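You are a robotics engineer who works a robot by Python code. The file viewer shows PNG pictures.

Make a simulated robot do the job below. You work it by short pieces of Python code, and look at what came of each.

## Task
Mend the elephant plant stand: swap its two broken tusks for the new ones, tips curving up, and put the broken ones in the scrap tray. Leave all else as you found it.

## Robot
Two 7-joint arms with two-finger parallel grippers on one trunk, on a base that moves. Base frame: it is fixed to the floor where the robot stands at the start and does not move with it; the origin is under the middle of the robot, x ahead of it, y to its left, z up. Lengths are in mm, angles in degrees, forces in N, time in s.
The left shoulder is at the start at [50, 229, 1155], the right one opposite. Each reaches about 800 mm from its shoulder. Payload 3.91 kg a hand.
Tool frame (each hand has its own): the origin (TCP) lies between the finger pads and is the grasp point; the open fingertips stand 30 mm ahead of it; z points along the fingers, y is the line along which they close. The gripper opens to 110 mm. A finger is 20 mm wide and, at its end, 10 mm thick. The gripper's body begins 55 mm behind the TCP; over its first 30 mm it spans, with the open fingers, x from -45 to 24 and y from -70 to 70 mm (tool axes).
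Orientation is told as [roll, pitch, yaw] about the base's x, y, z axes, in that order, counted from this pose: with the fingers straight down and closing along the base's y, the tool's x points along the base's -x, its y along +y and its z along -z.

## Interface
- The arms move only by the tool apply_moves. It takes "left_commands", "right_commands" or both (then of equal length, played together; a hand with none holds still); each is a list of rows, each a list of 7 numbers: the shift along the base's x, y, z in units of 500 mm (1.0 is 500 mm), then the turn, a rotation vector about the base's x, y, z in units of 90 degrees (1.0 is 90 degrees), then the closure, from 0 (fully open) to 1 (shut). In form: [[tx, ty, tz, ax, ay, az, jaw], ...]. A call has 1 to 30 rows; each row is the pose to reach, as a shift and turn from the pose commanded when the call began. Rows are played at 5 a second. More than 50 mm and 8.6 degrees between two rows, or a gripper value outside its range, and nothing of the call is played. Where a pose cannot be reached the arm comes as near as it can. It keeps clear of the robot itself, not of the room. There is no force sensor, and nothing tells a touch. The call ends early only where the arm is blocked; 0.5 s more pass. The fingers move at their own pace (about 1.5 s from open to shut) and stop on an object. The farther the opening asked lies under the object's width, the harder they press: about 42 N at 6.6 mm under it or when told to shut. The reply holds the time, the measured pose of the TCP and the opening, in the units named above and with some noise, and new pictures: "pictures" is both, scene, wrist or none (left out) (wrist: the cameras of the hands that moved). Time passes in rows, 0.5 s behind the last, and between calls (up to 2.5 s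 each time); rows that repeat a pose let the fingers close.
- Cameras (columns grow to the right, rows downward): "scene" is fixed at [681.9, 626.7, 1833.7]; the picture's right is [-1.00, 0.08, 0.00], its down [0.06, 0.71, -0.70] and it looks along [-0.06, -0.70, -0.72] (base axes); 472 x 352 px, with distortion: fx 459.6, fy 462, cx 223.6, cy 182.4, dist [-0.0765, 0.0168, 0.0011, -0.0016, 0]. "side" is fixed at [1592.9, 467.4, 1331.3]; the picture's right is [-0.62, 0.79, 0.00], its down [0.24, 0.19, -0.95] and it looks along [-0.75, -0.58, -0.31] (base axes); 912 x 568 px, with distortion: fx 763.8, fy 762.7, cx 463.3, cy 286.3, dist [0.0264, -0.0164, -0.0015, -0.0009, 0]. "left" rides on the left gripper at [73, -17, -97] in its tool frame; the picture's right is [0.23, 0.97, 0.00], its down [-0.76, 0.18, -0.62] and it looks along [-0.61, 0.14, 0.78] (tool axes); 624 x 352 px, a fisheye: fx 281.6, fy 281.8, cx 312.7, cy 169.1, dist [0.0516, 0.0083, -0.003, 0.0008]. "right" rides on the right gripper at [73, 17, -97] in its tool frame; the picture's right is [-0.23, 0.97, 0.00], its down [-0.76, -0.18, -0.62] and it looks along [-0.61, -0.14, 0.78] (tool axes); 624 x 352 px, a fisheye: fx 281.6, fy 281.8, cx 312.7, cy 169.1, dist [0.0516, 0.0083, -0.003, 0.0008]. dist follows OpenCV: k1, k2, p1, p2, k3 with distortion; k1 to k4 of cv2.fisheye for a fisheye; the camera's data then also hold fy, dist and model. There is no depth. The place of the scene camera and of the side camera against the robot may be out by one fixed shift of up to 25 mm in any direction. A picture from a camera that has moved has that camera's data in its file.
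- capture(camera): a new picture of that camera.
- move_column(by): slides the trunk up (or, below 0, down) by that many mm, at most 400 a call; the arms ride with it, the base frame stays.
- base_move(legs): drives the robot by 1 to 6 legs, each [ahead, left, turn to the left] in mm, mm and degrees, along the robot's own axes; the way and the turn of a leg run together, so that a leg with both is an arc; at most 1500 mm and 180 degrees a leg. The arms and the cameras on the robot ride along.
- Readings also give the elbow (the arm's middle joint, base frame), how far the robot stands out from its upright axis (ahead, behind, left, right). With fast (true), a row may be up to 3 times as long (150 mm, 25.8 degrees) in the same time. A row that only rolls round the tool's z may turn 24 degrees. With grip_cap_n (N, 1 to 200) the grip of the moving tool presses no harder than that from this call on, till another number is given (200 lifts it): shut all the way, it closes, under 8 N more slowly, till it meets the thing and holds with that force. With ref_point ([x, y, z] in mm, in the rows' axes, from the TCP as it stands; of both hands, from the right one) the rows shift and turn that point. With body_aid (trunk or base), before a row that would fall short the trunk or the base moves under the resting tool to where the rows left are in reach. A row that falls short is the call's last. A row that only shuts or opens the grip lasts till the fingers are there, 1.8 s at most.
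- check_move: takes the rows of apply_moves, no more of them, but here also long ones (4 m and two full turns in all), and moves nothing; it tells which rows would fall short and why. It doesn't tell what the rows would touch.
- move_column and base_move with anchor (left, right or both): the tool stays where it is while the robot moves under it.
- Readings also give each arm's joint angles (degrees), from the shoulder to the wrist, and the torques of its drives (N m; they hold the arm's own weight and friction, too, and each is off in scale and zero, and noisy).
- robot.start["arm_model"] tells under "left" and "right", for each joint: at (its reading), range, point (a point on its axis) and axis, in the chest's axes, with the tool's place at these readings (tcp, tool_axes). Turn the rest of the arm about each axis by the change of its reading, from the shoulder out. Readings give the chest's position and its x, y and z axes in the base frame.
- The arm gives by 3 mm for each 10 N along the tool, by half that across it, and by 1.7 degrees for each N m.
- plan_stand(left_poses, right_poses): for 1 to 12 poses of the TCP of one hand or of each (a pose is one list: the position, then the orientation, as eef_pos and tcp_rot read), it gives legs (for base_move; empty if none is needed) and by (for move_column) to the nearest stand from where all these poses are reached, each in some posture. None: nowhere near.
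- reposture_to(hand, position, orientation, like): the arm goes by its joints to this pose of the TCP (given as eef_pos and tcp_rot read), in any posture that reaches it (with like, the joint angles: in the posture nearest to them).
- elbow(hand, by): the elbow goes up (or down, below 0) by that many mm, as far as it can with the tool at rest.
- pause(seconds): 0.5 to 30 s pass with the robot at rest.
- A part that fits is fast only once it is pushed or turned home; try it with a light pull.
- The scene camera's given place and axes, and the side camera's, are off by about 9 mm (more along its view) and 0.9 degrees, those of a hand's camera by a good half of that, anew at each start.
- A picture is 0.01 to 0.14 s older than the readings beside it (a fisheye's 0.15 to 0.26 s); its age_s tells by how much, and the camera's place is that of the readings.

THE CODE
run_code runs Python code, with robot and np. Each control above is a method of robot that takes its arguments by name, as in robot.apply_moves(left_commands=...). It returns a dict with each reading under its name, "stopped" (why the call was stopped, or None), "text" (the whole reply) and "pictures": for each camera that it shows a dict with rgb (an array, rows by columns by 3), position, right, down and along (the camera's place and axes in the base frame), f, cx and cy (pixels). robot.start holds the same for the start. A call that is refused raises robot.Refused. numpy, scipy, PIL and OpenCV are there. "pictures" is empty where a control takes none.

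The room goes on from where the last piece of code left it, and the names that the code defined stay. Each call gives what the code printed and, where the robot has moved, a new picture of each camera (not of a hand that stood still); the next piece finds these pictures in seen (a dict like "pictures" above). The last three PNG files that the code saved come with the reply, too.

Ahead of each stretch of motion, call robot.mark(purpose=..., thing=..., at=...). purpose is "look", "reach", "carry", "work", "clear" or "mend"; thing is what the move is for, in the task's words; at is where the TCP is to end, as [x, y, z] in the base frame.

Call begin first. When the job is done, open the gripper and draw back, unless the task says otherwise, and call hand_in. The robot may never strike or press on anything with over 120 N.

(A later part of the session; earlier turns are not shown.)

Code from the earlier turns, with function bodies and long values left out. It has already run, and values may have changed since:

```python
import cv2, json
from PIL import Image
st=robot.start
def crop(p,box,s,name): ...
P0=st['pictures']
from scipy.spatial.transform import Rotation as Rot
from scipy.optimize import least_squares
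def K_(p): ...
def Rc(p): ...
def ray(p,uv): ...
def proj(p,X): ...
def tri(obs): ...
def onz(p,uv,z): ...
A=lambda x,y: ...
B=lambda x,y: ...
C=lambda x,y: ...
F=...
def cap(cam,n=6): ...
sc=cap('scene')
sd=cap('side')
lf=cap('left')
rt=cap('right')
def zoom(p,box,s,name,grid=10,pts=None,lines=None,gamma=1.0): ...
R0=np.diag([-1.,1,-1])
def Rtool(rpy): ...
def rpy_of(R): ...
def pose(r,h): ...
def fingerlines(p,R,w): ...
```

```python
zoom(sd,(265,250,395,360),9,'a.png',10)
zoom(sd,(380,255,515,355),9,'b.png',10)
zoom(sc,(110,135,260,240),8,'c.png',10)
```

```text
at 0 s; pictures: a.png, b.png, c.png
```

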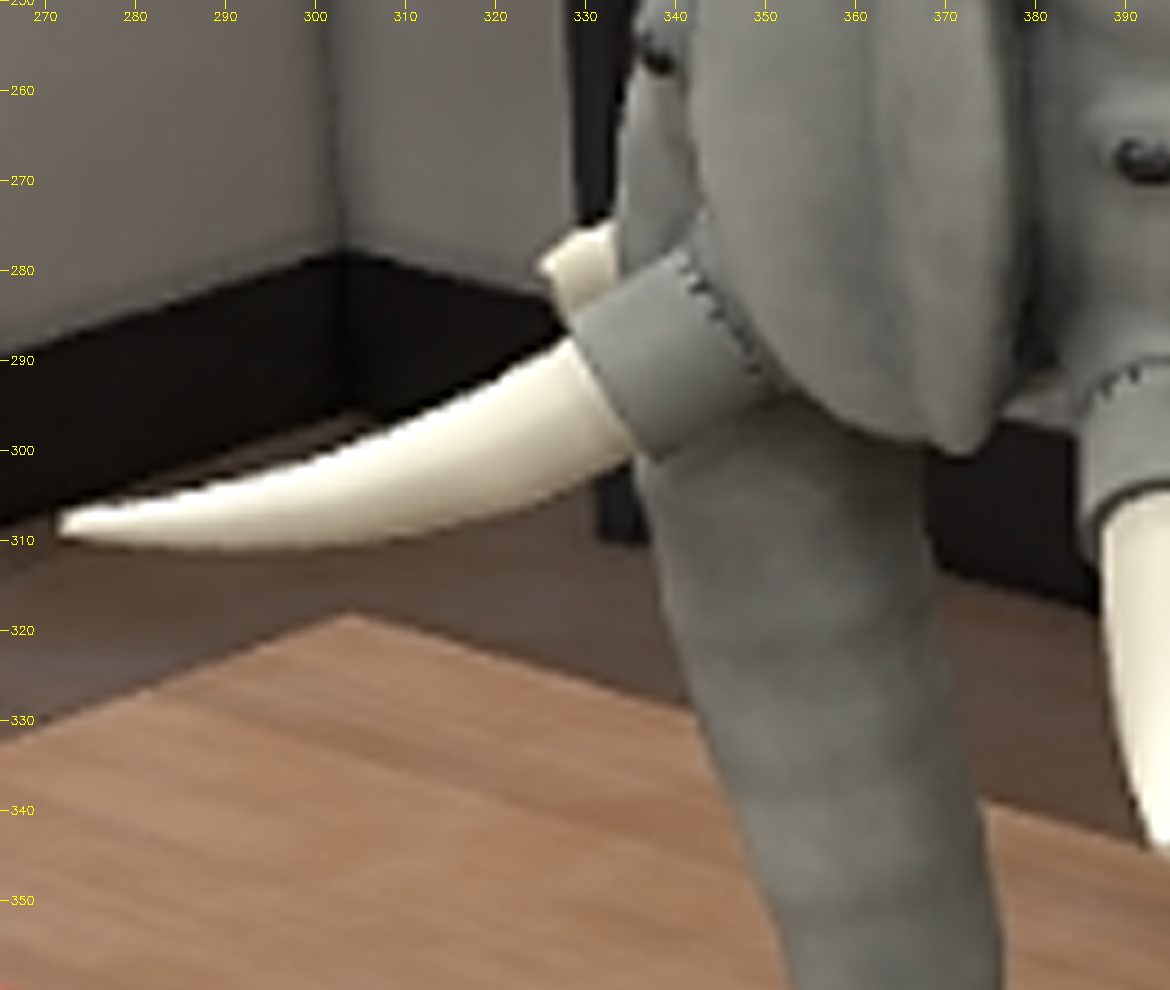

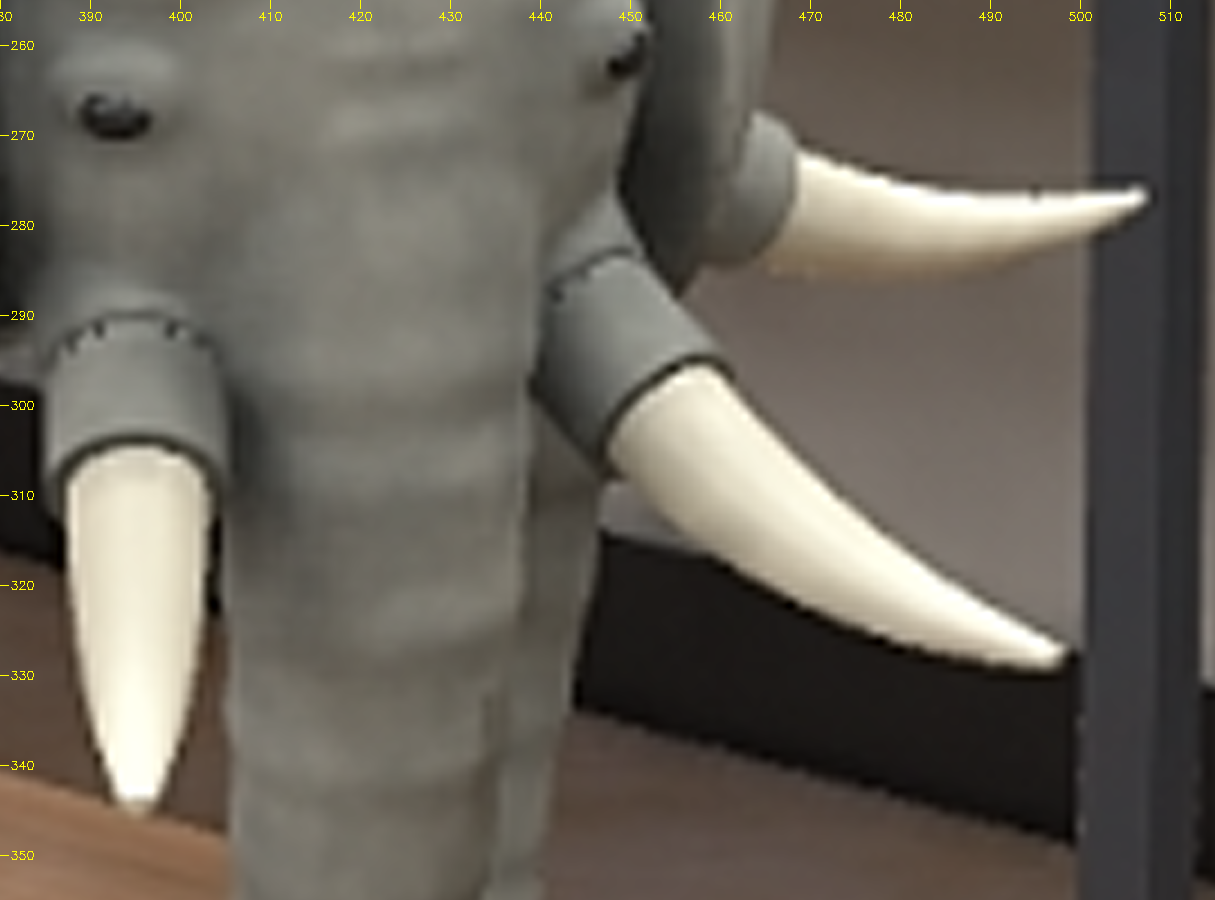

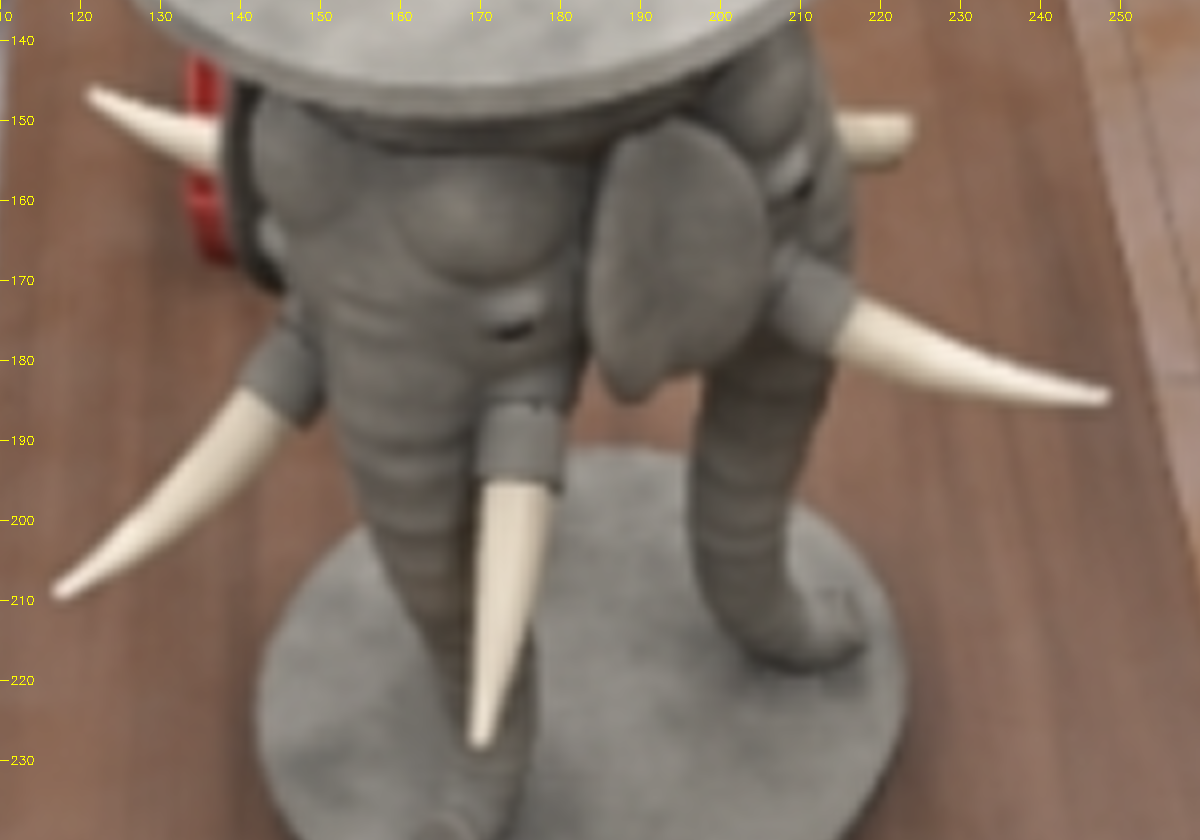

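```python
def adj(p,d):
    q=dict(p); R=Rc(p)@Rot.from_rotvec(np.radians(d[3:6])).as_matrix().T
    q['position']=np.array(p['position'])+d[:3]; q['right'],q['down'],q['along']=R; return q
Za=lambda x,y:(265+x/9,250+y/9); Zb=lambda x,y:(380+x/9,255+y/9); Zc=lambda x,y:(110+x/8,135+y/8)
Zd=lambda x,y:(500+x/8,365+y/8); Zh=lambda x,y:(130+x/4,60+y/4)
OBS=[('tipA','sc',Zc(1106,396)),('tipA','sd',Zb(1142,196)),('tipA','lf',C(302,176)),('tipA','rt',Zh(844,473)),
('tipB','sc',Zc(480,741)),('tipB','sd',Zb(1058,656)),
('tipC','sc',Zc(58,593)),('tipC','sd',Zb(136,804)),
('tipD','sc',Zc(92,95)),('tipD','sd',Za(63,523)),
('sockA','sc',Zc(846,326)),('sockA','sd',Zb(772,198)),('sockA','lf',C(274,386)),
('sockB','sc',Zc(519,484)),('sockB','sd',Zb(670,425)),
('sockC','sc',Zc(268,406)),('sockC','sd',Zb(138,490)),
('sockD','sd',Za(610,392)),
('ntN','sc',A(608,964)),('ntN','sd',Zd(485,97)),('ntN','lf',Zh(283,289)),
('ntF','sc',A(474,979)),('ntF','sd',Zd(300,224)),('ntF','lf',Zh(286,409)),('ntF','rt',Zh(1220,505)),
('nbN','sc',A(615,1110)),('nbN','sd',Zd(603,545)),('nbN','lf',Zh(396,209)),
('nbF','sc',A(487,1122)),('nbF','sd',Zd(426,690)),('nbF','lf',Zh(391,324)),
('b1','sc',A(408,1065)),('b1','sd',Zd(133,714)),
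('b2','sc',A(681,1039)),('b2','sd',Zd(524,413)),('b2','lf',Zh(323,125)),
('b3','sc',A(699,1165)),('b3','sd',Zd(877,524)),('b3','lf',Zh(484,149)),
('b4','sc',A(418,1198)),('b4','sd',Zd(507,851)),('b4','lf',Zh(458,391)),
('b1','rt',Zh(1154,452)),
('t1','sc',A(699,241)),('t1','sd',Za(350,614)),('t1','rt',(98,142)),
('t2','sc',A(66,289)),('t2','sd',(98,397)),
('s1','sc',Zc(908,130)),('s1','lf',C(103,258)),('s1','rt',Zh(519,648)),
]
pR,RR=pose(st,'right');pL,RL=pose(st,'left')
KN=[(pR+RR@[0,-60,30],'sd',(531.2,177.0)),(pR+RR@[0,60,30],'sd',(588.3,184.5)),(pL+RL@[0,-60,30],'sd',(691.8,179.0)),(pL+RL@[0,60,30],'sd',(770.3,187.8)),
(pR+RR@[0,65,30],'sc',(320.4,156.4)),(pR+RR@[0,-55,30],'sc',(309.6,125.2)),(pL+RL@[0,65,30],'sc',(345.6,260.0)),(pL+RL@[0,-55,30],'sc',(330,211.4)),
(pR+RR@[10,55,30],'rt',Zh(1141,132)),(pR+RR@[-10,55,30],'rt',Zh(1147,268)),(pR+RR@[10,-55,30],'rt',Zh(312,295)),(pR+RR@[-10,-55,30],'rt',Zh(365,404)),
(pL+RL@[10,-55,30],'lf',Zh(307,118)),(pL+RL@[10,55,30],'lf',Zh(1156,307)),(pL+RL@[-10,55,30],'lf',Zh(1101,414))]
cams={'sc':sc,'sd':sd,'lf':lf,'rt':rt}
IDX={'A':(0,-1),'S1':(0,1),'S2':(1,-1),'D':(1,1),'C':(2,-1),'B':(2,1)}
def standpt(s,name,rtz):
    k,sg=IDX[name]; a=np.radians(s[2]+120*k); e=np.array([np.cos(a),np.sin(a)]); t=np.array([-e[1],e[0]])
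    return np.r_[s[:2]+rtz[0]*e+sg*rtz[1]*t,rtz[2]]
free=['ntN','ntF','nbN','nbF','b1','b2','b3','b4','t1','t2','s1']
X0={k:tri([(cams[c],uv) for n,c,uv in OBS if n==k])[0] for k in free}
def unpack(x):
    cs={k:adj(cams[k],x[6*i:6*i+6]) for i,k in enumerate(cams)}
    s=x[24:33]; P={k:x[33+3*i:36+3*i] for i,k in enumerate(free)}
    for n in IDX: P['sock'+n]=standpt(s,n,s[3:6]); P['tip'+n]=standpt(s,n,s[6:9])
    return cs,s,P
def res(x):
    cs,s,P=unpack(x); r=[]
    for n,c,uv in OBS: r+=list((proj(cs[c],P[n])[0]-uv)/(0.5 if n[0] not in 's' else 0.8)/(3 if n in('s1','t1','t2') else 1))
    for X,c,uv in KN: r+=list((proj(cs[c],X)[0]-uv)/(0.7 if c in('sc','sd') else 2))
    for i,k in enumerate(cams):
        r+=list(x[6*i:6*i+3]/(14 if i<2 else 3)); r+=list(x[6*i+3:6*i+6]/(0.6 if i<2 else 0.4))
    for k in ['nbF','b1','b2','b3','b4']: r.append((P[k][2]-P['nbN'][2])/0.5)
    r.append((P['ntN'][2]-P['ntF'][2])/.5); r.append((P['t1'][2]-P['t2'][2])/1)
    return np.array(r)
x0=np.r_[np.zeros(24),740,-315,182,108,48,948,195,75,930,np.concatenate([X0[k] for k in free])]
sol=least_squares(res,x0,loss='soft_l1')
cs,s,P=unpack(sol.x); print(sol.cost); print(sol.x[:24].reshape(4,6)); print(s)
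for k,v in P.items(): print(k,v)
for n,c,uv in OBS:
    e=proj(cs[c],P[n])[0]-uv
    if np.linalg.norm(e)>1: print(n,c,e)
for X,c,uv in KN: print(c,proj(cs[c],X)[0]-uv)
dsc,dsd=sol.x[:6],sol.x[6:12]
```

```text
20.411077875855568
[[-13.7  -0.7 -28.7  -0.7  -0.5  -0.3]
 [ -4.4   9.2 -11.9   0.1   0.1  -0.3]
 [  1.9  -1.4  -3.8  -0.3   0.1   0.1]
 [  1.4   1.5  -0.9  -0.8  -0.1   0.1]]
[ 726.4 -310.8  181.5  101.1   47.4  939.9  187.8   77.5  923.3]
ntN [624.9 -72.2 811.4]
ntF [694.7 -70.7 811.3]
nbN [624.5 -41.2 722.7]
nbF [694.6 -39.4 722.9]
b1 [735.1 -78.7 722.6]
b2 [584.7 -82.3 722.5]
b3 [582.9  -2.1 722.6]
b4 [733.    1.4 722.6]
t1 [ 491.6 -835.2  693.4]
t2 [ 990.8 -822.1  693.3]
s1 [ 590.6 -368.8  928.2]
sockA [ 624.1 -266.1  939.9]
tipA [ 536.6 -238.4  923.3]
sockS1 [ 626.7 -360.9  939.9]
tipS1 [ 540.8 -393.3  923.3]
sockS2 [ 738.9 -421.7  939.9]
tipS2 [ 758.7 -511.4  923.3]
sockD [ 819.7 -372.1  939.9]
tipD [ 890.7 -430.3  923.3]
sockC [ 816.3 -244.5  939.9]
tipC [ 884.1 -182.6  923.3]
sockB [ 732.9 -199.3  939.9]
tipB [ 747.8 -108.7  923.3]
sockA sd [-2.3 -0.4]
sockA lf [ 0.3 -1. ]
b3 lf [-1.   0.2]
t1 sd [0.5 1.1]
t1 rt [-1.2  1. ]
s1 sc [0.6 1.4]
s1 lf [-0.3  1. ]
sd [ 0.3 -0.2]
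sd [-0.4 -0.5]
sd [0.3 0.4]
sd [-0.5 -0. ]
sc [0.2 0.1]
sc [0.1 0.4]
sc [0.3 0.1]
sc [-0.1  0.1]
rt [-0.2 -0.5]
rt [-0.6 -0.2]
rt [-0.1  0.3]
rt [1.  1.5]
lf [1.7 1.1]
lf [-0.3 -1.9]
lf [-1.3  0.4]
at 0 s; pictures: none, as the robot has not moved
```

```python
SD=adj(sd,dsd); SC=adj(sc,dsc)
T=lambda x,y:(150+(x+.5)/6-.5,320+(y+.5)/6-.5)
print('tray bottom front',onz(SD,T(480,545),697))
for z in (735,):
    for q in [(130,297),(465,168),(803,285),(470,433)]: print(onz(SD,T(*q),z))
print('block bottom',[ (z,proj(SD,[733,1.4,z])[0]) for z in (695,697,700)],Zd(503,957))
def circ(c,r,n=np.array([0,0,1.]),N=40):
    n=n/np.linalg.norm(n); e=np.cross(n,[0.3,0.1,0.9]); e/=np.linalg.norm(e); f=np.cross(n,e)
    t=np.linspace(0,2*np.pi,N+1); return np.array(c)+r*(np.outer(np.cos(t),e)+np.outer(np.sin(t),f))
def frame(az,el=-30):
    az=np.radians(az);el=np.radians(el)
    a=np.array([np.cos(el)*np.cos(az),np.cos(el)*np.sin(az),np.sin(el)]);u=np.array([-np.sin(el)*np.cos(az),-np.sin(el)*np.sin(az),np.cos(el)])
    return a,u,np.cross(a,u)
L=[circ([s[0],s[1],1110],122),circ([s[0],s[1],708],115)]
for n,(k,sg) in IDX.items():
    a,u,w=frame(s[2]+120*k+sg*19.3)
    L+= [circ(P['sock'+n],15,a),circ(P['sock'+n]-22*a,15,a)]
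    if n[0]=='S': L+=[circ(P['sock'+n]+36*a+4*u,10,a)]
zoom(SD,(260,150,520,470),3.5,'a.png',20,lines=[proj(SD,l) for l in L])
zoom(SD,(600,180,912,470),3.5,'b.png',20)
zoom(SC,(280,180,472,352),5,'c.png',20,gamma=.7)
```

```text
tray bottom front [ 882.6 -582.   697. ]
[ 890.2 -739.8  735. ]
[ 764.7 -745.7  735. ]
[ 758.2 -584.5  735. ]
[ 884.8 -578.   735. ]
block bottom [(695, array([562.8, 488. ])), (697, array([562.8, 486.8])), (700, array([562.9, 485. ]))] (562.875, 484.625)
at 0 s; pictures: a.png, b.png, c.png
```

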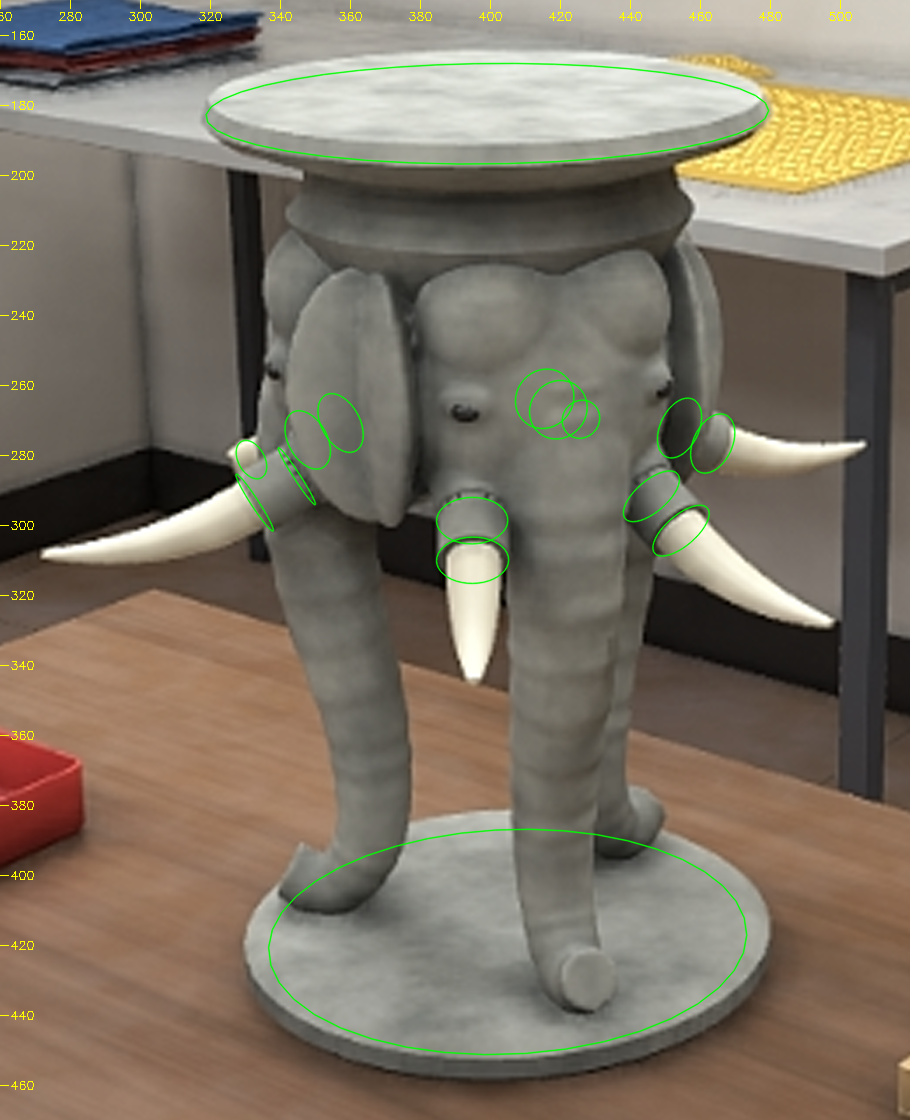

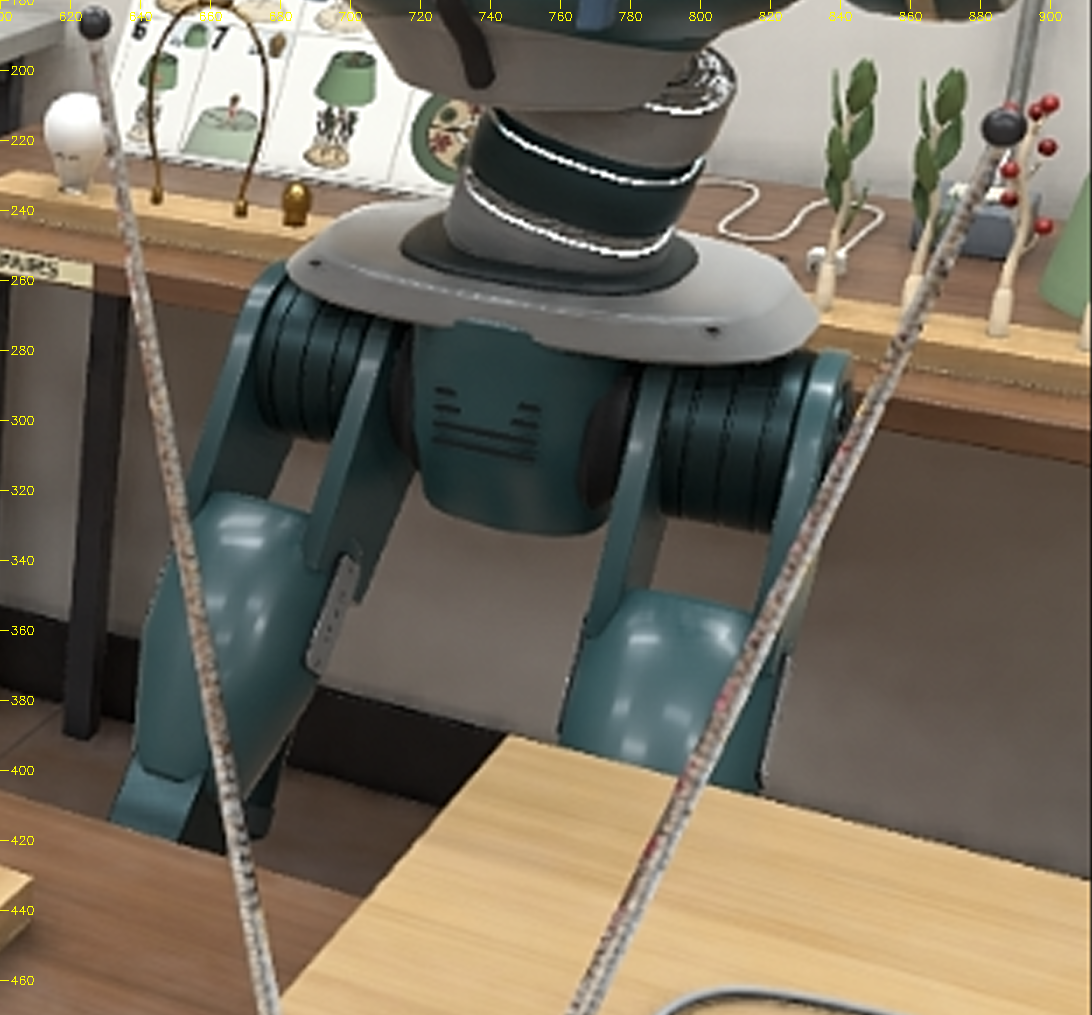

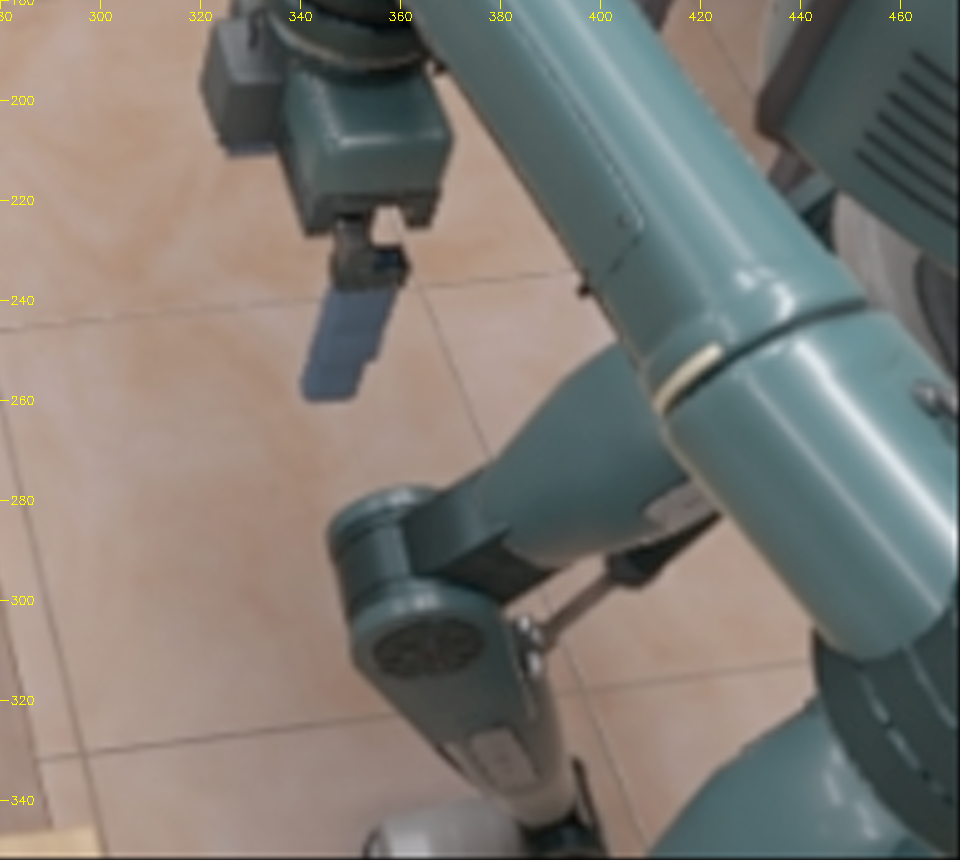

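```python
AM=st['arm_model']
def rodr(ax,t):
    Kx=np.array([[0,-ax[2],ax[1]],[ax[2],0,-ax[0]],[-ax[1],ax[0],0]]); return np.eye(3)+np.sin(t)*Kx+(1-np.cos(t))*Kx@Kx
_M={h:dict(at=np.array(AM[h]['at']),rng=np.array(AM[h]['range']),pt=np.array(AM[h]['point']),ax=np.array(AM[h]['axis'])/np.linalg.norm(AM[h]['axis'],axis=1)[:,None],tcp=np.array(AM[h]['tcp']),R=np.array(AM[h]['tool_axes']).T) for h in AM}
def fk(h,q):
    m=_M[h];R=np.eye(3);t=np.zeros(3);pts=[];axs=[]
    for i in range(7):
        p=R@m['pt'][i]+t;a=R@m['ax'][i];pts.append(p);axs.append(a)
        Q=rodr(a,np.radians(q[i]-m['at'][i]));R=Q@R;t=Q@(t-p)+p
    return R@m['tcp']+t,R@m['R'],np.array(pts),np.array(axs)
def rotvec(R): return Rot.from_matrix(R).as_rotvec()
def ik(h,p,R,q,it=60,k=0.1,tol=0.3):
    m=_M[h];q=np.array(q,float);lo,hi=m['rng'].T;mid=(lo+hi)/2;half=(hi-lo)/2
    for n in range(it):
        pp,RR_,pts,axs=fk(h,q);e=np.r_[p-pp,200*rotvec(R@RR_.T)]
        J=np.r_[np.cross(axs,pp-pts).T,200*axs.T]
        Jp=J.T@np.linalg.inv(J@J.T+25*np.eye(6))
        z=(q-mid)/half; g=-k*z**5*(n<it-8)
        dq=Jp@e+(np.eye(7)-np.linalg.pinv(J)@J)@g
        dq*=min(1,0.35/max(np.abs(dq).max(),1e-9))
        q=np.clip(q+np.degrees(dq),lo,hi)
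    pp,RR_,pts,axs=fk(h,q);err=np.linalg.norm(np.r_[p-pp,200*rotvec(R@RR_.T)])
    return q,err,np.minimum(q-lo,hi-q).min(),pts
def Rz(d): return Rot.from_euler('z',d,degrees=True).as_matrix()
def tochest(base,p,R):
    Q=Rz(base[2]); return Q.T@(p-np.array([base[0],base[1],base[3]])),Q.T@R
def grasp(O,a,u,th,Fa=10,Fu=0):
    t=np.radians(th); b=np.cos(t)*a+np.sin(t)*u; x=-np.sin(t)*a+np.cos(t)*u; z=-b
    R=np.c_[x,np.cross(z,x),z]; return O+Fa*a+Fu*u+30*b,R
FR={'S1':(P['sockS1'],)+frame(s[2]+19.3)[:2],'S2':(P['sockS2'],)+frame(s[2]+120-19.3)[:2],
    'N':(P['nbN'],np.array([0,0,1.]),np.array([0.02,-1,0])/np.hypot(1,.02)),'F':(P['nbF'],np.array([0,0,1.]),np.array([0.02,-1,0])/np.hypot(1,.02))}
rng=np.random.default_rng(0)
def allsol(h,base,p,R,n=14):
    pc,Rc_=tochest(base,p,R);out=[]
    for i in range(n):
        q0=rng.uniform(*_M[h]['rng'].T)*0.8
        q,e,mg,pts=ik(h,pc,Rc_,q0,it=70,k=0.3)
        if e<1 and not any(np.abs(q-o[0]).max()<25 for o in out): out.append((q,mg,Rz(base[2])@pts[3]+[base[0],base[1],base[3]]))
    return sorted(out,key=lambda o:-o[1])
base=(200,-340,15,1100)
for n,f in FR.items():
    for th in (15,):
        p,R=grasp(*f,th); print(n,th,p,rpy_of(R),'wrist',p-190*R[:,2])
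        for o in allsol('right',base,p,R): print('   ',o[0],round(o[1]),o[2])
```

```text
S1 15 [ 591.5 -374.3  927.2] [180.   75.   20.8] wrist [ 420.  -439.6  878. ]
    [ -36.2  -12.9  -12.1  134.8  -68.3    8.2 -128.1] 9 [ 131.9 -519.2  845.5]
    [ -1.4  41.7 -54.9 134.8 -81.6 -58.8 -89.7] 9 [ 363.1 -734.2  857.4]
    [-36.1 -12.3 -12.4 134.8 113.7  -7.6  50.2] 9 [ 132.8 -522.2  844.5]
    [-25.5  17.1 -27.5 134.8  87.5  25.8  87.8] 9 [ 219.9 -657.1  822.6]
S2 15 [ 746.9 -458.5  927.2] [180.   75.  102.2] wrist [ 785.8 -637.9  878. ]
    [  48.5   53.3  -64.    65.5   -0.1   83.4 -110.2] 32 [ 519.1 -737.8  974.3]
    [ 35.1  46.  -35.6  65.5 -19.3  85.3 -98.6] 30 [ 500.3 -718.9  926.1]
    [ 27.9  25.9   2.8  65.5 127.6 -98.1  98.9] 17 [ 485.5 -641.6  863.1]
    [  78.5   53.1 -117.3   65.5 -150.2  -88.1   52. ] 14 [ 556.8 -727.1 1051.2]
N 15 [624.6 -48.9 761.6] [  0.  -15.   91.1] wrist [625.6 -98.1 945.2]
    [ 66.7 -14.3 -83.7  48.6  68.8 -69.4 -14. ] 9 [ 545.8 -385.3  985.2]
    [  66.2  -14.3  -82.7   48.6 -112.4   69.9  165.8] 6 [ 544.7 -385.2  982.9]
F 15 [694.7 -47.2 761.8] [  0.  -15.   91.1] wrist [695.7 -96.4 945.4]
at 0 s; pictures: none, as the robot has not moved
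```

```python
from scipy.optimize import minimize
import time
def keyposes(th1,th2,thN,thF):
    K={}
    p,R=grasp(*FR['S1'],th1);K['S1']=(p,R);K['S1p']=(p+55*FR['S1'][1],R)
    p,R=grasp(*FR['S2'],th2);K['S2']=(p,R);K['S2p']=(p+55*FR['S2'][1],R)
    K['N']=grasp(*FR['N'],thN);K['F']=grasp(*FR['F'],thF)
    return K
seeds={'S1':[0,40,-55,130,-80,-58,-90],'S2':[45,53,-64,65,0,83,-110],'N':[66,-10,-83,50,-112,70,160],'F':[66,-10,-83,50,-112,70,160]}
def evalbase(b,K,names,seeds=seeds,h='right'):
    out={}
    for n in names:
        pc,R=tochest(b,*K[n]); q,e,mg,pts=ik(h,pc,R,seeds[n.rstrip('p')],it=35,k=0.3)
        out[n]=(mg if e<1.5 else -e,q,Rz(b[2])@pts[3]+[b[0],b[1],b[3]])
    return out
K=keyposes(15,15,15,15)
t0=time.time();Rr=[]
for hd in (15,30,45):
  for sx in (220,260,300):
    for sy in (-400,-470,-540):
      for z in (1030,1130):
        o=Rz(hd)@[50,-229,0]; b=(sx-o[0],sy-o[1],hd,z)
        e=evalbase(b,K,['S1p','S2p','N','F']); Rr.append((min(v[0] for v in e.values()),b,[round(v[0]) for v in e.values()],(sx,sy)))
print(time.time()-t0)
for r in sorted(Rr,key=lambda r:-r[0])[:20]: print(round(r[0]),np.array(r[1]),r[2],r[3])
```

```text
4.242905139923096
-15 [ 142.2 -366.7   30.  1130. ] [16, 13, 9, -15] (300, -540)
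-15 [  62.7 -343.4   45.  1030. ] [-15, 1, 5, 22] (260, -470)
-18 [ 102.2 -296.7   30.  1030. ] [-18, 1, 5, 22] (260, -470)
-18 [ 102.2 -366.7   30.  1030. ] [0, 16, 11, -18] (260, -540)
-18 [ 142.2 -296.7   30.  1130. ] [13, -18, 6, 18] (300, -470)
-19 [ 192.4 -261.7   15.  1130. ] [13, -19, 7, 18] (300, -470)
-19 [ 102.7 -343.4   45.  1130. ] [13, -19, 5, 18] (300, -470)
-19 [ 102.7 -413.4   45.  1130. ] [16, 13, 9, -19] (300, -540)
-20 [ 152.4 -261.7   15.  1030. ] [-20, 1, 5, 19] (260, -470)
-21 [ 102.7 -413.4   45.  1030. ] [-21, 21, 3, 22] (300, -540)
-22 [ 142.2 -366.7   30.  1030. ] [-22, 24, 3, 19] (300, -540)
-23 [ 192.4 -331.7   15.  1030. ] [-23, 24, 2, 4] (300, -540)
-24 [  62.7 -413.4   45.  1030. ] [0, 16, 11, -24] (260, -540)
-26 [ 102.7 -273.4   45.  1030. ] [-26, -26, -4, 9] (300, -400)
-28 [ 142.2 -226.7   30.  1030. ] [-28, -18, 0, 9] (300, -400)
-32 [ 112.4 -261.7   15.  1030. ] [2, -32, 13, 6] (220, -470)
-32 [ 192.4 -191.7   15.  1030. ] [-32, -18, 0, 9] (300, -400)
-36 [  62.2 -296.7   30.  1030. ] [2, -36, 13, 11] (220, -470)
-37 [ 102.7 -343.4   45.  1030. ] [-37, 8, -2, 11] (300, -470)
-38 [ 152.4 -261.7   15.  1130. ] [16, -38, 12, 12] (260, -470)
at 0 s; pictures: none, as the robot has not moved
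```

```python
print('grey table',[onz(SC,q,750) for q in [(357,0),(400,47),(440,90)]],[onz(SD,q,750) for q in [(513,222),(618,186),(198,170)]])
print('grey corner tri leg',onz(SD,(508,380),0),onz(SC,(411,185),0),'lamp table',onz(SD,(549,240),750),onz(SD,(565,392),0),onz(SD,(590,380),0))
print('table left',onz(adj(lf,sol.x[12:18]),(323,52),700),onz(adj(lf,sol.x[12:18]),(352,72),750), 'legs',onz(adj(rt,sol.x[18:24]),(205,63),0),onz(adj(lf,sol.x[12:18]),(307,17),0))
def tuskline(O,a,u,L=94,n=12):
    t=np.linspace(0,1,n); k=np.radians(38.8); Rr_=95.7/k
    return O+np.outer(Rr_*np.sin(k*t),a)+np.outer(Rr_*(1-np.cos(k*t)),u), 11.3-9*t**1.7
SPH=[]
for n in 'ABCD':
    k,sg=IDX[n];a,u,w=frame(s[2]+120*k+sg*19.3);c,r=tuskline(P['sock'+n],a,u);SPH+=[np.r_[ci,ri] for ci,ri in zip(c,r)]
SPH=np.array(SPH)
def d_world(X,extra=None):
    X=np.atleast_2d(X);rr=np.hypot(X[:,0]-s[0],X[:,1]-s[1]);z=X[:,2];D={}
    def cyl(r,z0,z1):
        dr=rr-r;dz=np.maximum(z0-z,z-z1);return np.hypot(np.maximum(dr,0),np.maximum(dz,0))+np.minimum(np.maximum(dr,dz),0)
    D['stand']=np.minimum.reduce([cyl(123,1100,1122),cyl(112,955,1100),cyl(103,740,955),cyl(127,700,745)])
    S_=SPH if extra is None else np.vstack([SPH,extra])
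    D['tusks']=(np.linalg.norm(X[:,None]-S_[None,:,:3],axis=2)-S_[:,3]).min(1)
    def box(lo,hi):
        q=np.maximum(np.array(lo)-X,X-np.array(hi));return np.linalg.norm(np.maximum(q,0),axis=1)+np.minimum(q.max(1),0)
    D['table']=box([480,-840,640],[995,170,700]);D['tray']=box([755,-750,700],[893,-575,739])
    return D
HANDPTS=[]
for y in np.linspace(-62,62,9):
    for z in (-63,-80,-100):
        for x in (-16,16): HANDPTS.append([x,y,z,9])
for y in (-14,14):
    for z in (-63,-80,-95): HANDPTS.append([-36,y,z,9])
HANDPTS+=[[0,0,-125,38],[0,0,-155,36],[0,0,-190,48],[81,19,-107,21],[55,10,-118,8]]
HANDPTS=np.array(HANDPTS,float)
def armclear(h,b,q,extra=None,det=False):
    p,R,pts,axs=fk(h,q); Q=Rz(b[2]); o=np.array([b[0],b[1],b[3]])
    hp=HANDPTS.copy(); 
    if h=='left': hp[:,1]*=-1
    H=np.c_[p+hp[:,:3]@R.T,hp[:,3]]
    t=np.linspace(0,1,8)[:,None]
    Fo=np.c_[pts[3]+t*(pts[5]-pts[3]),np.linspace(50,38,8)]; Up=np.c_[pts[1]+t*(pts[3]-pts[1]),np.full(8,52)][3:]
    S_=np.vstack([H,Fo,Up]); W=S_[:,:3]@Q.T+o
    D={k:(v-S_[:,3]).min() for k,v in d_world(W,extra).items()}
    X=S_[:,:3]; qq=np.abs(X-[0,0,-150])-[70,90,200]; ds=np.linalg.norm(np.maximum(qq,0),axis=1)-60-S_[:,3]
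    D['self']=ds.min()
    return D
def bestq(h,b,pz,seed,extra=None):
    pc,R=tochest(b,*pz); q,e,mg,pts=ik(h,pc,R,seed,it=35,k=0.3)
    if e>1.5: return -e,q,{}
    return mg,q,armclear(h,b,q,extra)
K=keyposes(15,15,15,10)
a2,u2,w2=frame(-80,-75); K['tray']=grasp(np.array([815,-660,735.]),*frame(-100,45)[:2],15)
print(K['tray'][0],rpy_of(K['tray'][1]))
seeds['tray']=[50,50,-70,60,-50,80,-60]
Rr=[]
for hd in (10,25,40):
  for sx in (240,280,320):
    for sy in (-560,-620,-680,-740):
      for z in (1000,1070,1140):
        o=Rz(hd)@[50,-229,0]; b=(sx-o[0],sy-o[1],hd,z)
        E={n:bestq('right',b,K[n],seeds[n.rstrip('p')]) for n in ['S1','S1p','S2p','tray']}
        sc_=min(min(v[0],v[2].get('self',0)/2.5) for v in E.values())
        Rr.append((sc_,b,[round(v[0]) for v in E.values()],[round(v[2].get('self',0)) for v in E.values()],(sx,sy)))
for r in sorted(Rr,key=lambda r:-r[0])[:14]: print(round(r[0]),np.array(r[1]),*r[2:])
```

```text
grey table [array([ -264.1, -1766.7,   750. ]), array([ -310.9, -1238.3,   750. ]), array([-348.9, -878. ,  750. ])] [array([-429.5, -875. ,  750. ]), array([-1215.2,  -896.8,   750. ]), array([ -392.2, -2543.5,   750. ])]
grey corner tri leg [ -759.5 -1102.6     0. ] [ -505.3 -1055.6     0. ] lamp table [-302.7 -660.7  750. ] [-805.7 -864.1    0. ] [-963.9 -840.6    0. ]
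table left [469.8 117.6 700. ] [479.8 171.4 750. ] legs [ 538.6 -782.6    0. ] [511.7  80.1   0. ]
[ 811.2 -681.7  768.1] [   0.   30. -100.]
26 [  54.5 -596.7   40.  1070. ] [38, 34, 27, 47] [71, 65, 123, 146] (240, -740)
26 [  54.5 -596.7   40.  1000. ] [31, 26, 38, 45] [79, 69, 134, 150] (240, -740)
25 [  94.5 -536.7   40.  1140. ] [34, 33, 25, 51] [77, 62, 127, 150] (280, -680)
24 [  54.5 -536.7   40.  1070. ] [28, 24, 24, 43] [88, 83, 130, 150] (240, -680)
24 [  97.9 -493.6   25.  1070. ] [28, 24, 24, 43] [72, 61, 114, 137] (240, -680)
23 [  94.5 -596.7   40.  1070. ] [34, 31, 41, 58] [63, 57, 132, 153] (280, -740)
23 [  94.5 -596.7   40.  1140. ] [40, 39, 30, 55] [61, 57, 119, 147] (280, -740)
23 [  94.5 -596.7   40.  1000. ] [27, 23, 47, 50] [69, 58, 140, 155] (280, -740)
22 [  97.9 -553.6   25.  1000. ] [31, 26, 38, 44] [63, 55, 117, 138] (240, -740)
21 [  94.5 -536.7   40.  1070. ] [24, 21, 35, 56] [79, 66, 139, 156] (280, -680)
21 [  97.9 -553.6   25.  1070. ] [36, 34, 27, 47] [56, 52, 105, 133] (240, -740)
19 [ 134.5 -596.7   40.  1000. ] [24, 21, 55, 55] [57, 46, 145, 158] (320, -740)
18 [  94.5 -476.7   40.  1140. ] [26, 25, 18, 45] [97, 67, 132, 152] (280, -620)
18 [ 137.9 -553.6   25.  1000. ] [27, 23, 47, 47] [53, 45, 125, 145] (280, -740)
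at 0 s; pictures: none, as the robot has not moved
```

```python
seeds['N']=seeds['F']=[66,10,-83,70,60,-70,-14]
K['Np']=(K['N'][0]+[0,0,35],K['N'][1]);K['Fp']=(K['F'][0]+[0,0,35],K['F'][1])
Rr=[]
for hd in (10,25,35):
  for sx in (160,200,240,280):
    for sy in (-180,-240,-300,-360):
      for z in (1070,1140):
        o=Rz(hd)@[50,-229,0]; b=(sx-o[0],sy-o[1],hd,z)
        E={n:bestq('right',b,K[n],seeds[n.rstrip('p')]) for n in ['S1','S1p','N','F']}
        cl=[min(v[2].get('stand',0),v[2].get('tusks',0)) for v in E.values()]
        sc_=min(min(v[0],v[2].get('self',0)/2.5) for v in E.values())
        Rr.append((sc_,b,[round(v[0]) for v in E.values()],[round(v[2].get('self',0)) for v in E.values()],np.round(cl),(sx,sy)))
for r in sorted(Rr,key=lambda r:-r[0])[:14]: print(round(r[0]),np.array(r[1]),*r[2:])
```

```text
37 [  71.    36.8   10.  1070. ] [42, 40, 41, 37] [159, 159, 119, 101] [ 88. 129.   3.  16.] (160, -180)
36 [  71.    36.8   10.  1140. ] [52, 41, 46, 42] [159, 159, 111, 91] [ 88. 129.  23.  16.] (160, -180)
35 [ 111.   -23.2   10.  1140. ] [37, 38, 46, 42] [160, 160, 105, 88] [ 88. 129.   6.  16.] (200, -240)
33 [ 111.    36.8   10.  1140. ] [43, 33, 47, 43] [160, 160, 117, 102] [ 88. 129.  14.  16.] (200, -180)
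33 [ 111.    36.8   10.  1070. ] [36, 33, 42, 37] [157, 158, 124, 111] [ 88. 129.  -7.   3.] (200, -180)
32 [  71.   -23.2   10.  1070. ] [33, 32, 41, 37] [160, 159, 107, 87] [ 88. 129.  -6.  12.] (160, -240)
30 [ 151.   -23.2   10.  1140. ] [32, 30, 46, 43] [160, 160, 109, 97] [ 88. 129.   4.  12.] (240, -240)
30 [  71.   -23.2   10.  1140. ] [43, 43, 46, 34] [158, 159, 98, 75] [ 88. 129.  14.  16.] (160, -240)
29 [  17.9  -53.6   25.  1070. ] [33, 29, 42, 37] [157, 157, 126, 109] [ 88. 129.  -3.  13.] (160, -240)
28 [ 111.   -83.2   10.  1140. ] [31, 32, 45, 32] [157, 158, 90, 70] [ 88. 129.   4.  16.] (200, -300)
28 [  17.9  -53.6   25.  1140. ] [37, 28, 48, 35] [160, 160, 118, 98] [ 88. 129.  19.  16.] (160, -240)
27 [ 111.   -23.2   10.  1070. ] [27, 27, 41, 37] [158, 158, 112, 98] [ 88. 129. -11.  -0.] (200, -240)
27 [ 151.    36.8   10.  1070. ] [31, 27, 42, 38] [156, 157, 129, 118] [ 88. 129.  -8.  -2.] (240, -180)
27 [  57.9 -173.6   25.  1140. ] [27, 27, 47, 27] [158, 158, 95, 71] [ 88. 129.   7.  16.] (200, -360)
at 0 s; pictures: none, as the robot has not moved
```

```python
from scipy.spatial.transform import Slerp
from scipy.interpolate import CubicSpline, PchipInterpolator
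last=st
def base_of(r):
    c=np.array(r['chest position']);ax=np.array(r['chest axes']); return (c[0],c[1],r['robot x, y, heading'][2],c[2])
b0=(0,0,0,1155.1)
for o in allsol('right',b0,*K['S1p'],n=20): print(o[0],round(o[1]),o[2])
CMD={'right':(np.array([374.0,-237.0,1099.6]),Rtool([0,0,0]))}
def resample(ps,Rs,js,vmm=40,vdeg=7.5,ease=2.0):
    ps=np.array(ps);d=np.linalg.norm(np.diff(ps,axis=0),axis=1)/vmm
    an=np.array([np.degrees(np.linalg.norm(rotvec(Rs[i+1]@Rs[i].T))) for i in range(len(Rs)-1)])/vdeg
    c=np.r_[0,np.cumsum(np.maximum(np.maximum(d,an),1e-6))];T_=c[-1]
    n=max(1,int(np.ceil(T_+ease))); v=np.minimum(1,np.minimum(np.arange(1,n+1),np.arange(n,0,-1))/(ease+1)); t=np.minimum(np.cumsum(v)/v.sum()*T_,T_)
    sl=Slerp(c,Rot.from_matrix(np.array(Rs)))
    return [(np.array([np.interp(x,c,ps[:,k]) for k in range(3)]),sl(x).as_matrix(),float(np.interp(x,c,js))) for x in t]
def rows_of(h,W):
    p0,R0_=CMD[h]; return [list(map(float,np.r_[(p-p0)/500,rotvec(R@R0_.T)/(np.pi/2),j])) for p,R,j in W]
def simulate(h,b,W,q,extra=None,show=3):
    worst={}
    for i,(p,R,j) in enumerate(W):
        q,e,mg,pts=ik(h,*tochest(b,p,R),q,it=14,k=0.1); D=armclear(h,b,q,extra)
        for k,v in D.items(): worst[k]=min(worst.get(k,999),round(v))
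        if show and (i%show==0 or i==len(W)-1): print(i,p,np.round(q),round(e,1),round(mg),{k:round(v) for k,v in D.items()})
    return q,worst
q0=np.array(st['right_joint angles'])
a1,u1=FR['S1'][1:]
pV=K['S1'][0]+85*a1+[0,0,25]; RV=K['S1'][1]
print(pV,np.degrees(rotvec(RV@CMD['right'][1].T)))
N_=40;sl=Slerp([0,1],Rot.from_matrix([CMD['right'][1],RV]))
W=resample([CMD['right'][0]+(pV-CMD['right'][0])*t for t in np.linspace(0,1,N_)],[sl(t).as_matrix() for t in np.linspace(0,1,N_)],np.linspace(0,.6,N_))
print(len(W)); simulate('right',b0,W,q0,show=2)
print(robot.check_move(right_commands=rows_of('right',W))['text'])
```

```text
[  38.7   64.8  -78.2   77.6 -111.2  -53.6    4.9] 53 [ 146.9 -501.1 1040.8]
[ 10.   11.3  29.8  77.6 -67.9  53.  -99.2] 34 [ 119.3 -299.5  860.6]
[   3.7   41.6   -8.4   77.6    1.2   34.6 -137.8] 34 [  84.6 -432.5  923. ]
[ 18.7   0.3  46.9  77.6  92.6 -67.1  84.4] 23 [ 162.2 -245.2  865.9]
[ 522.7 -400.5  909.7] [ 131.4   24.2 -100.8]
25
0 [ 376.2 -239.4 1096.8] [  93.   58.  -67.  117.  -75.  110. -116.] 0.0 5 {'stand': 190, 'tusks': 256, 'table': 455, 'tray': 609, 'self': 142}
2 [ 386.9 -251.2 1083.1] [  94.   64.  -73.  114.  -71.  100. -117.] 0.0 15 {'stand': 175, 'tusks': 238, 'table': 431, 'tray': 579, 'self': 147}
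4 [ 399.9 -265.4 1066.6] [  91.   71.  -75.  111.  -66.   90. -119.] 0.0 25 {'stand': 156, 'tusks': 219, 'table': 399, 'tray': 547, 'self': 152}
6 [ 412.8 -279.6 1050.1] [  85.   76.  -75.  107.  -60.   80. -121.] 0.0 35 {'stand': 144, 'tusks': 203, 'table': 366, 'tray': 518, 'self': 155}
8 [ 425.7 -293.9 1033.5] [  78.   80.  -74.  104.  -51.   71. -125.] 0.0 40 {'stand': 127, 'tusks': 192, 'table': 334, 'tray': 485, 'self': 156}
10 [ 438.7 -308.1 1017. ] [  70.   82.  -74.  100.  -40.   63. -130.] 0.0 42 {'stand': 119, 'tusks': 185, 'table': 304, 'tray': 456, 'self': 158}
12 [ 451.6 -322.3 1000.5] [  62.   83.  -73.   96.  -25.   56. -137.] 0.0 35 {'stand': 124, 'tusks': 183, 'table': 275, 'tray': 430, 'self': 158}
14 [ 464.5 -336.5  984. ] [  52.   83.  -71.   93.   -8.   51. -146.] 0.0 26 {'stand': 134, 'tusks': 183, 'table': 249, 'tray': 402, 'self': 158}
16 [ 477.4 -350.7  967.5] [  42.   81.  -67.   90.    9.   49. -154.] 0.0 18 {'stand': 143, 'tusks': 181, 'table': 227, 'tray': 379, 'self': 157}
18 [ 490.4 -364.9  951. ] [  30.   77.  -60.   87.   24.   49. -160.] 0.0 12 {'stand': 152, 'tusks': 175, 'table': 202, 'tray': 355, 'self': 155}
20 [ 503.3 -379.2  934.5] [  18.   72.  -49.   85.   34.   47. -163.] 0.0 9 {'stand': 163, 'tusks': 165, 'table': 178, 'tray': 331, 'self': 152}
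22 [ 516.2 -393.4  917.9] [   8.   64.  -34.   84.   39.   43. -163.] 0.0 9 {'stand': 166, 'tusks': 154, 'table': 156, 'tray': 312, 'self': 144}
24 [ 522.7 -400.5  909.7] [   2.   56.  -22.   83.   33.   38. -158.] 0.0 14 {'stand': 162, 'tusks': 148, 'table': 144, 'tray': 304, 'self': 135}
every row is in reach
at 0 s; pictures: scene, side
```

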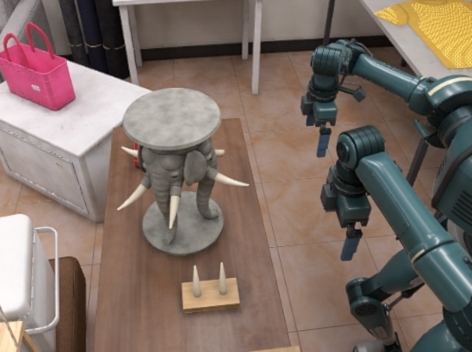

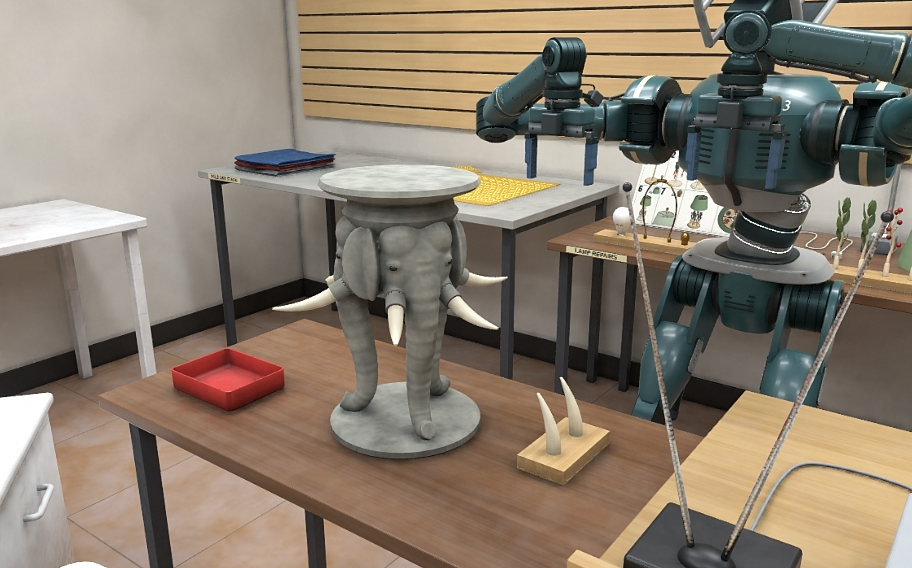

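```python
LOG=[];PICS={}
def fkworld(h,r):
    p,R,_,_=fk(h,np.array(r[h+'_joint angles']));ax=np.array(r['chest axes'],float).T
    return np.array(r['chest position'])+ax@p,ax@R
def report(r,h='right'):
    p,R=pose(r,h);pc,Rc_=CMD[h]
    print('stop',r['stopped'],'| pos',p,'err',p-pc,'roterr',np.degrees(rotvec(R@Rc_.T)),'grip',r[h+'_grip_width'])
    print('   q',r[h+'_joint angles'],'elbow',r[h+'_elbow'],'tq',r[h+'_joint torques'],'chest',r['chest position'],r['robot x, y, heading'])
def play(W,h='right',**kw):
    global last
    for i in range(0,len(W),30):
        w=W[i:i+30]; r=robot.apply_moves(**{h+'_commands':rows_of(h,w)},**kw); last=r; LOG.append(r)
        CMD[h]=(w[-1][0].copy(),w[-1][1].copy())
        if r['stopped']: print(r['text']); break
    report(r,h); return r
def snap(name,h='right'):
    c=cap(h,5); c['cmd']=CMD[h]; c['read']=pose(last,h); c['grip']=last[h+'_grip_width']; PICS[name]=c; return c
robot.mark(purpose='reach',thing='near broken tusk',at=[float(v) for v in K['S1'][0]])
r=play(W)
print(r['text'])
c=snap('v1'); zoom(c,(0,0,624,352),2,'a.png',50)
```

```text
stop None | pos [ 523.3 -399.1  910.5] err [0.6 1.4 0.8] roterr [ 0.1 -0.2  0.1] grip 44.0
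   q [20.4, 67.2, -55.2, 83.3, 60.5, 48.9, -172.7] elbow [107.5, -509.2, 1032.6] tq [7.16, 8.91, 5.8, 1.08, 0.07, 1.12, -0.04] chest [-0.4, 1.0, 1154.1] [-2.2, 2.3, 0.1]
time_s: 5.4
left_eef_pos: [407.6, 85.7, 1135.2]
left_tcp_rot: [0.0, 0.0, 0.2]
left_grip_width: 109.8
left_joint angles: [113.2, 29.4, -86.9, 100.4, -67.3, 100.1, -106.3]
left_joint torques: [11.94, -0.56, 4.56, -3.47, -0.13, -0.17, -0.12]
left_elbow: [305.9, 364.5, 1264.8]
right_eef_pos: [523.3, -399.1, 910.5]
right_tcp_rot: [-179.8, 74.8, 21.1]
right_grip_width: 44.0
right_joint angles: [20.4, 67.2, -55.2, 83.3, 60.5, 48.9, -172.7]
right_joint torques: [7.16, 8.91, 5.8, 1.08, 0.07, 1.12, -0.04]
right_elbow: [107.5, -509.2, 1032.6]
right joints allow a turn about the tool's z of: [350.0, 0.0]
trunk travel left (down, up): [-375.0, 128.0]
robot x, y, heading: [-2.2, 2.3, 0.1]
stands out: [563.0, 295.0, 422.0, 571.0]
chest position: [-0.4, 1.0, 1154.1]
chest axes: [[1.0, 0.0, 0.0], [0.0, 1.0, 0.0], [0.0, 0.0, 1.0]]
at 5 s; pictures: scene, right, side, a.png
```

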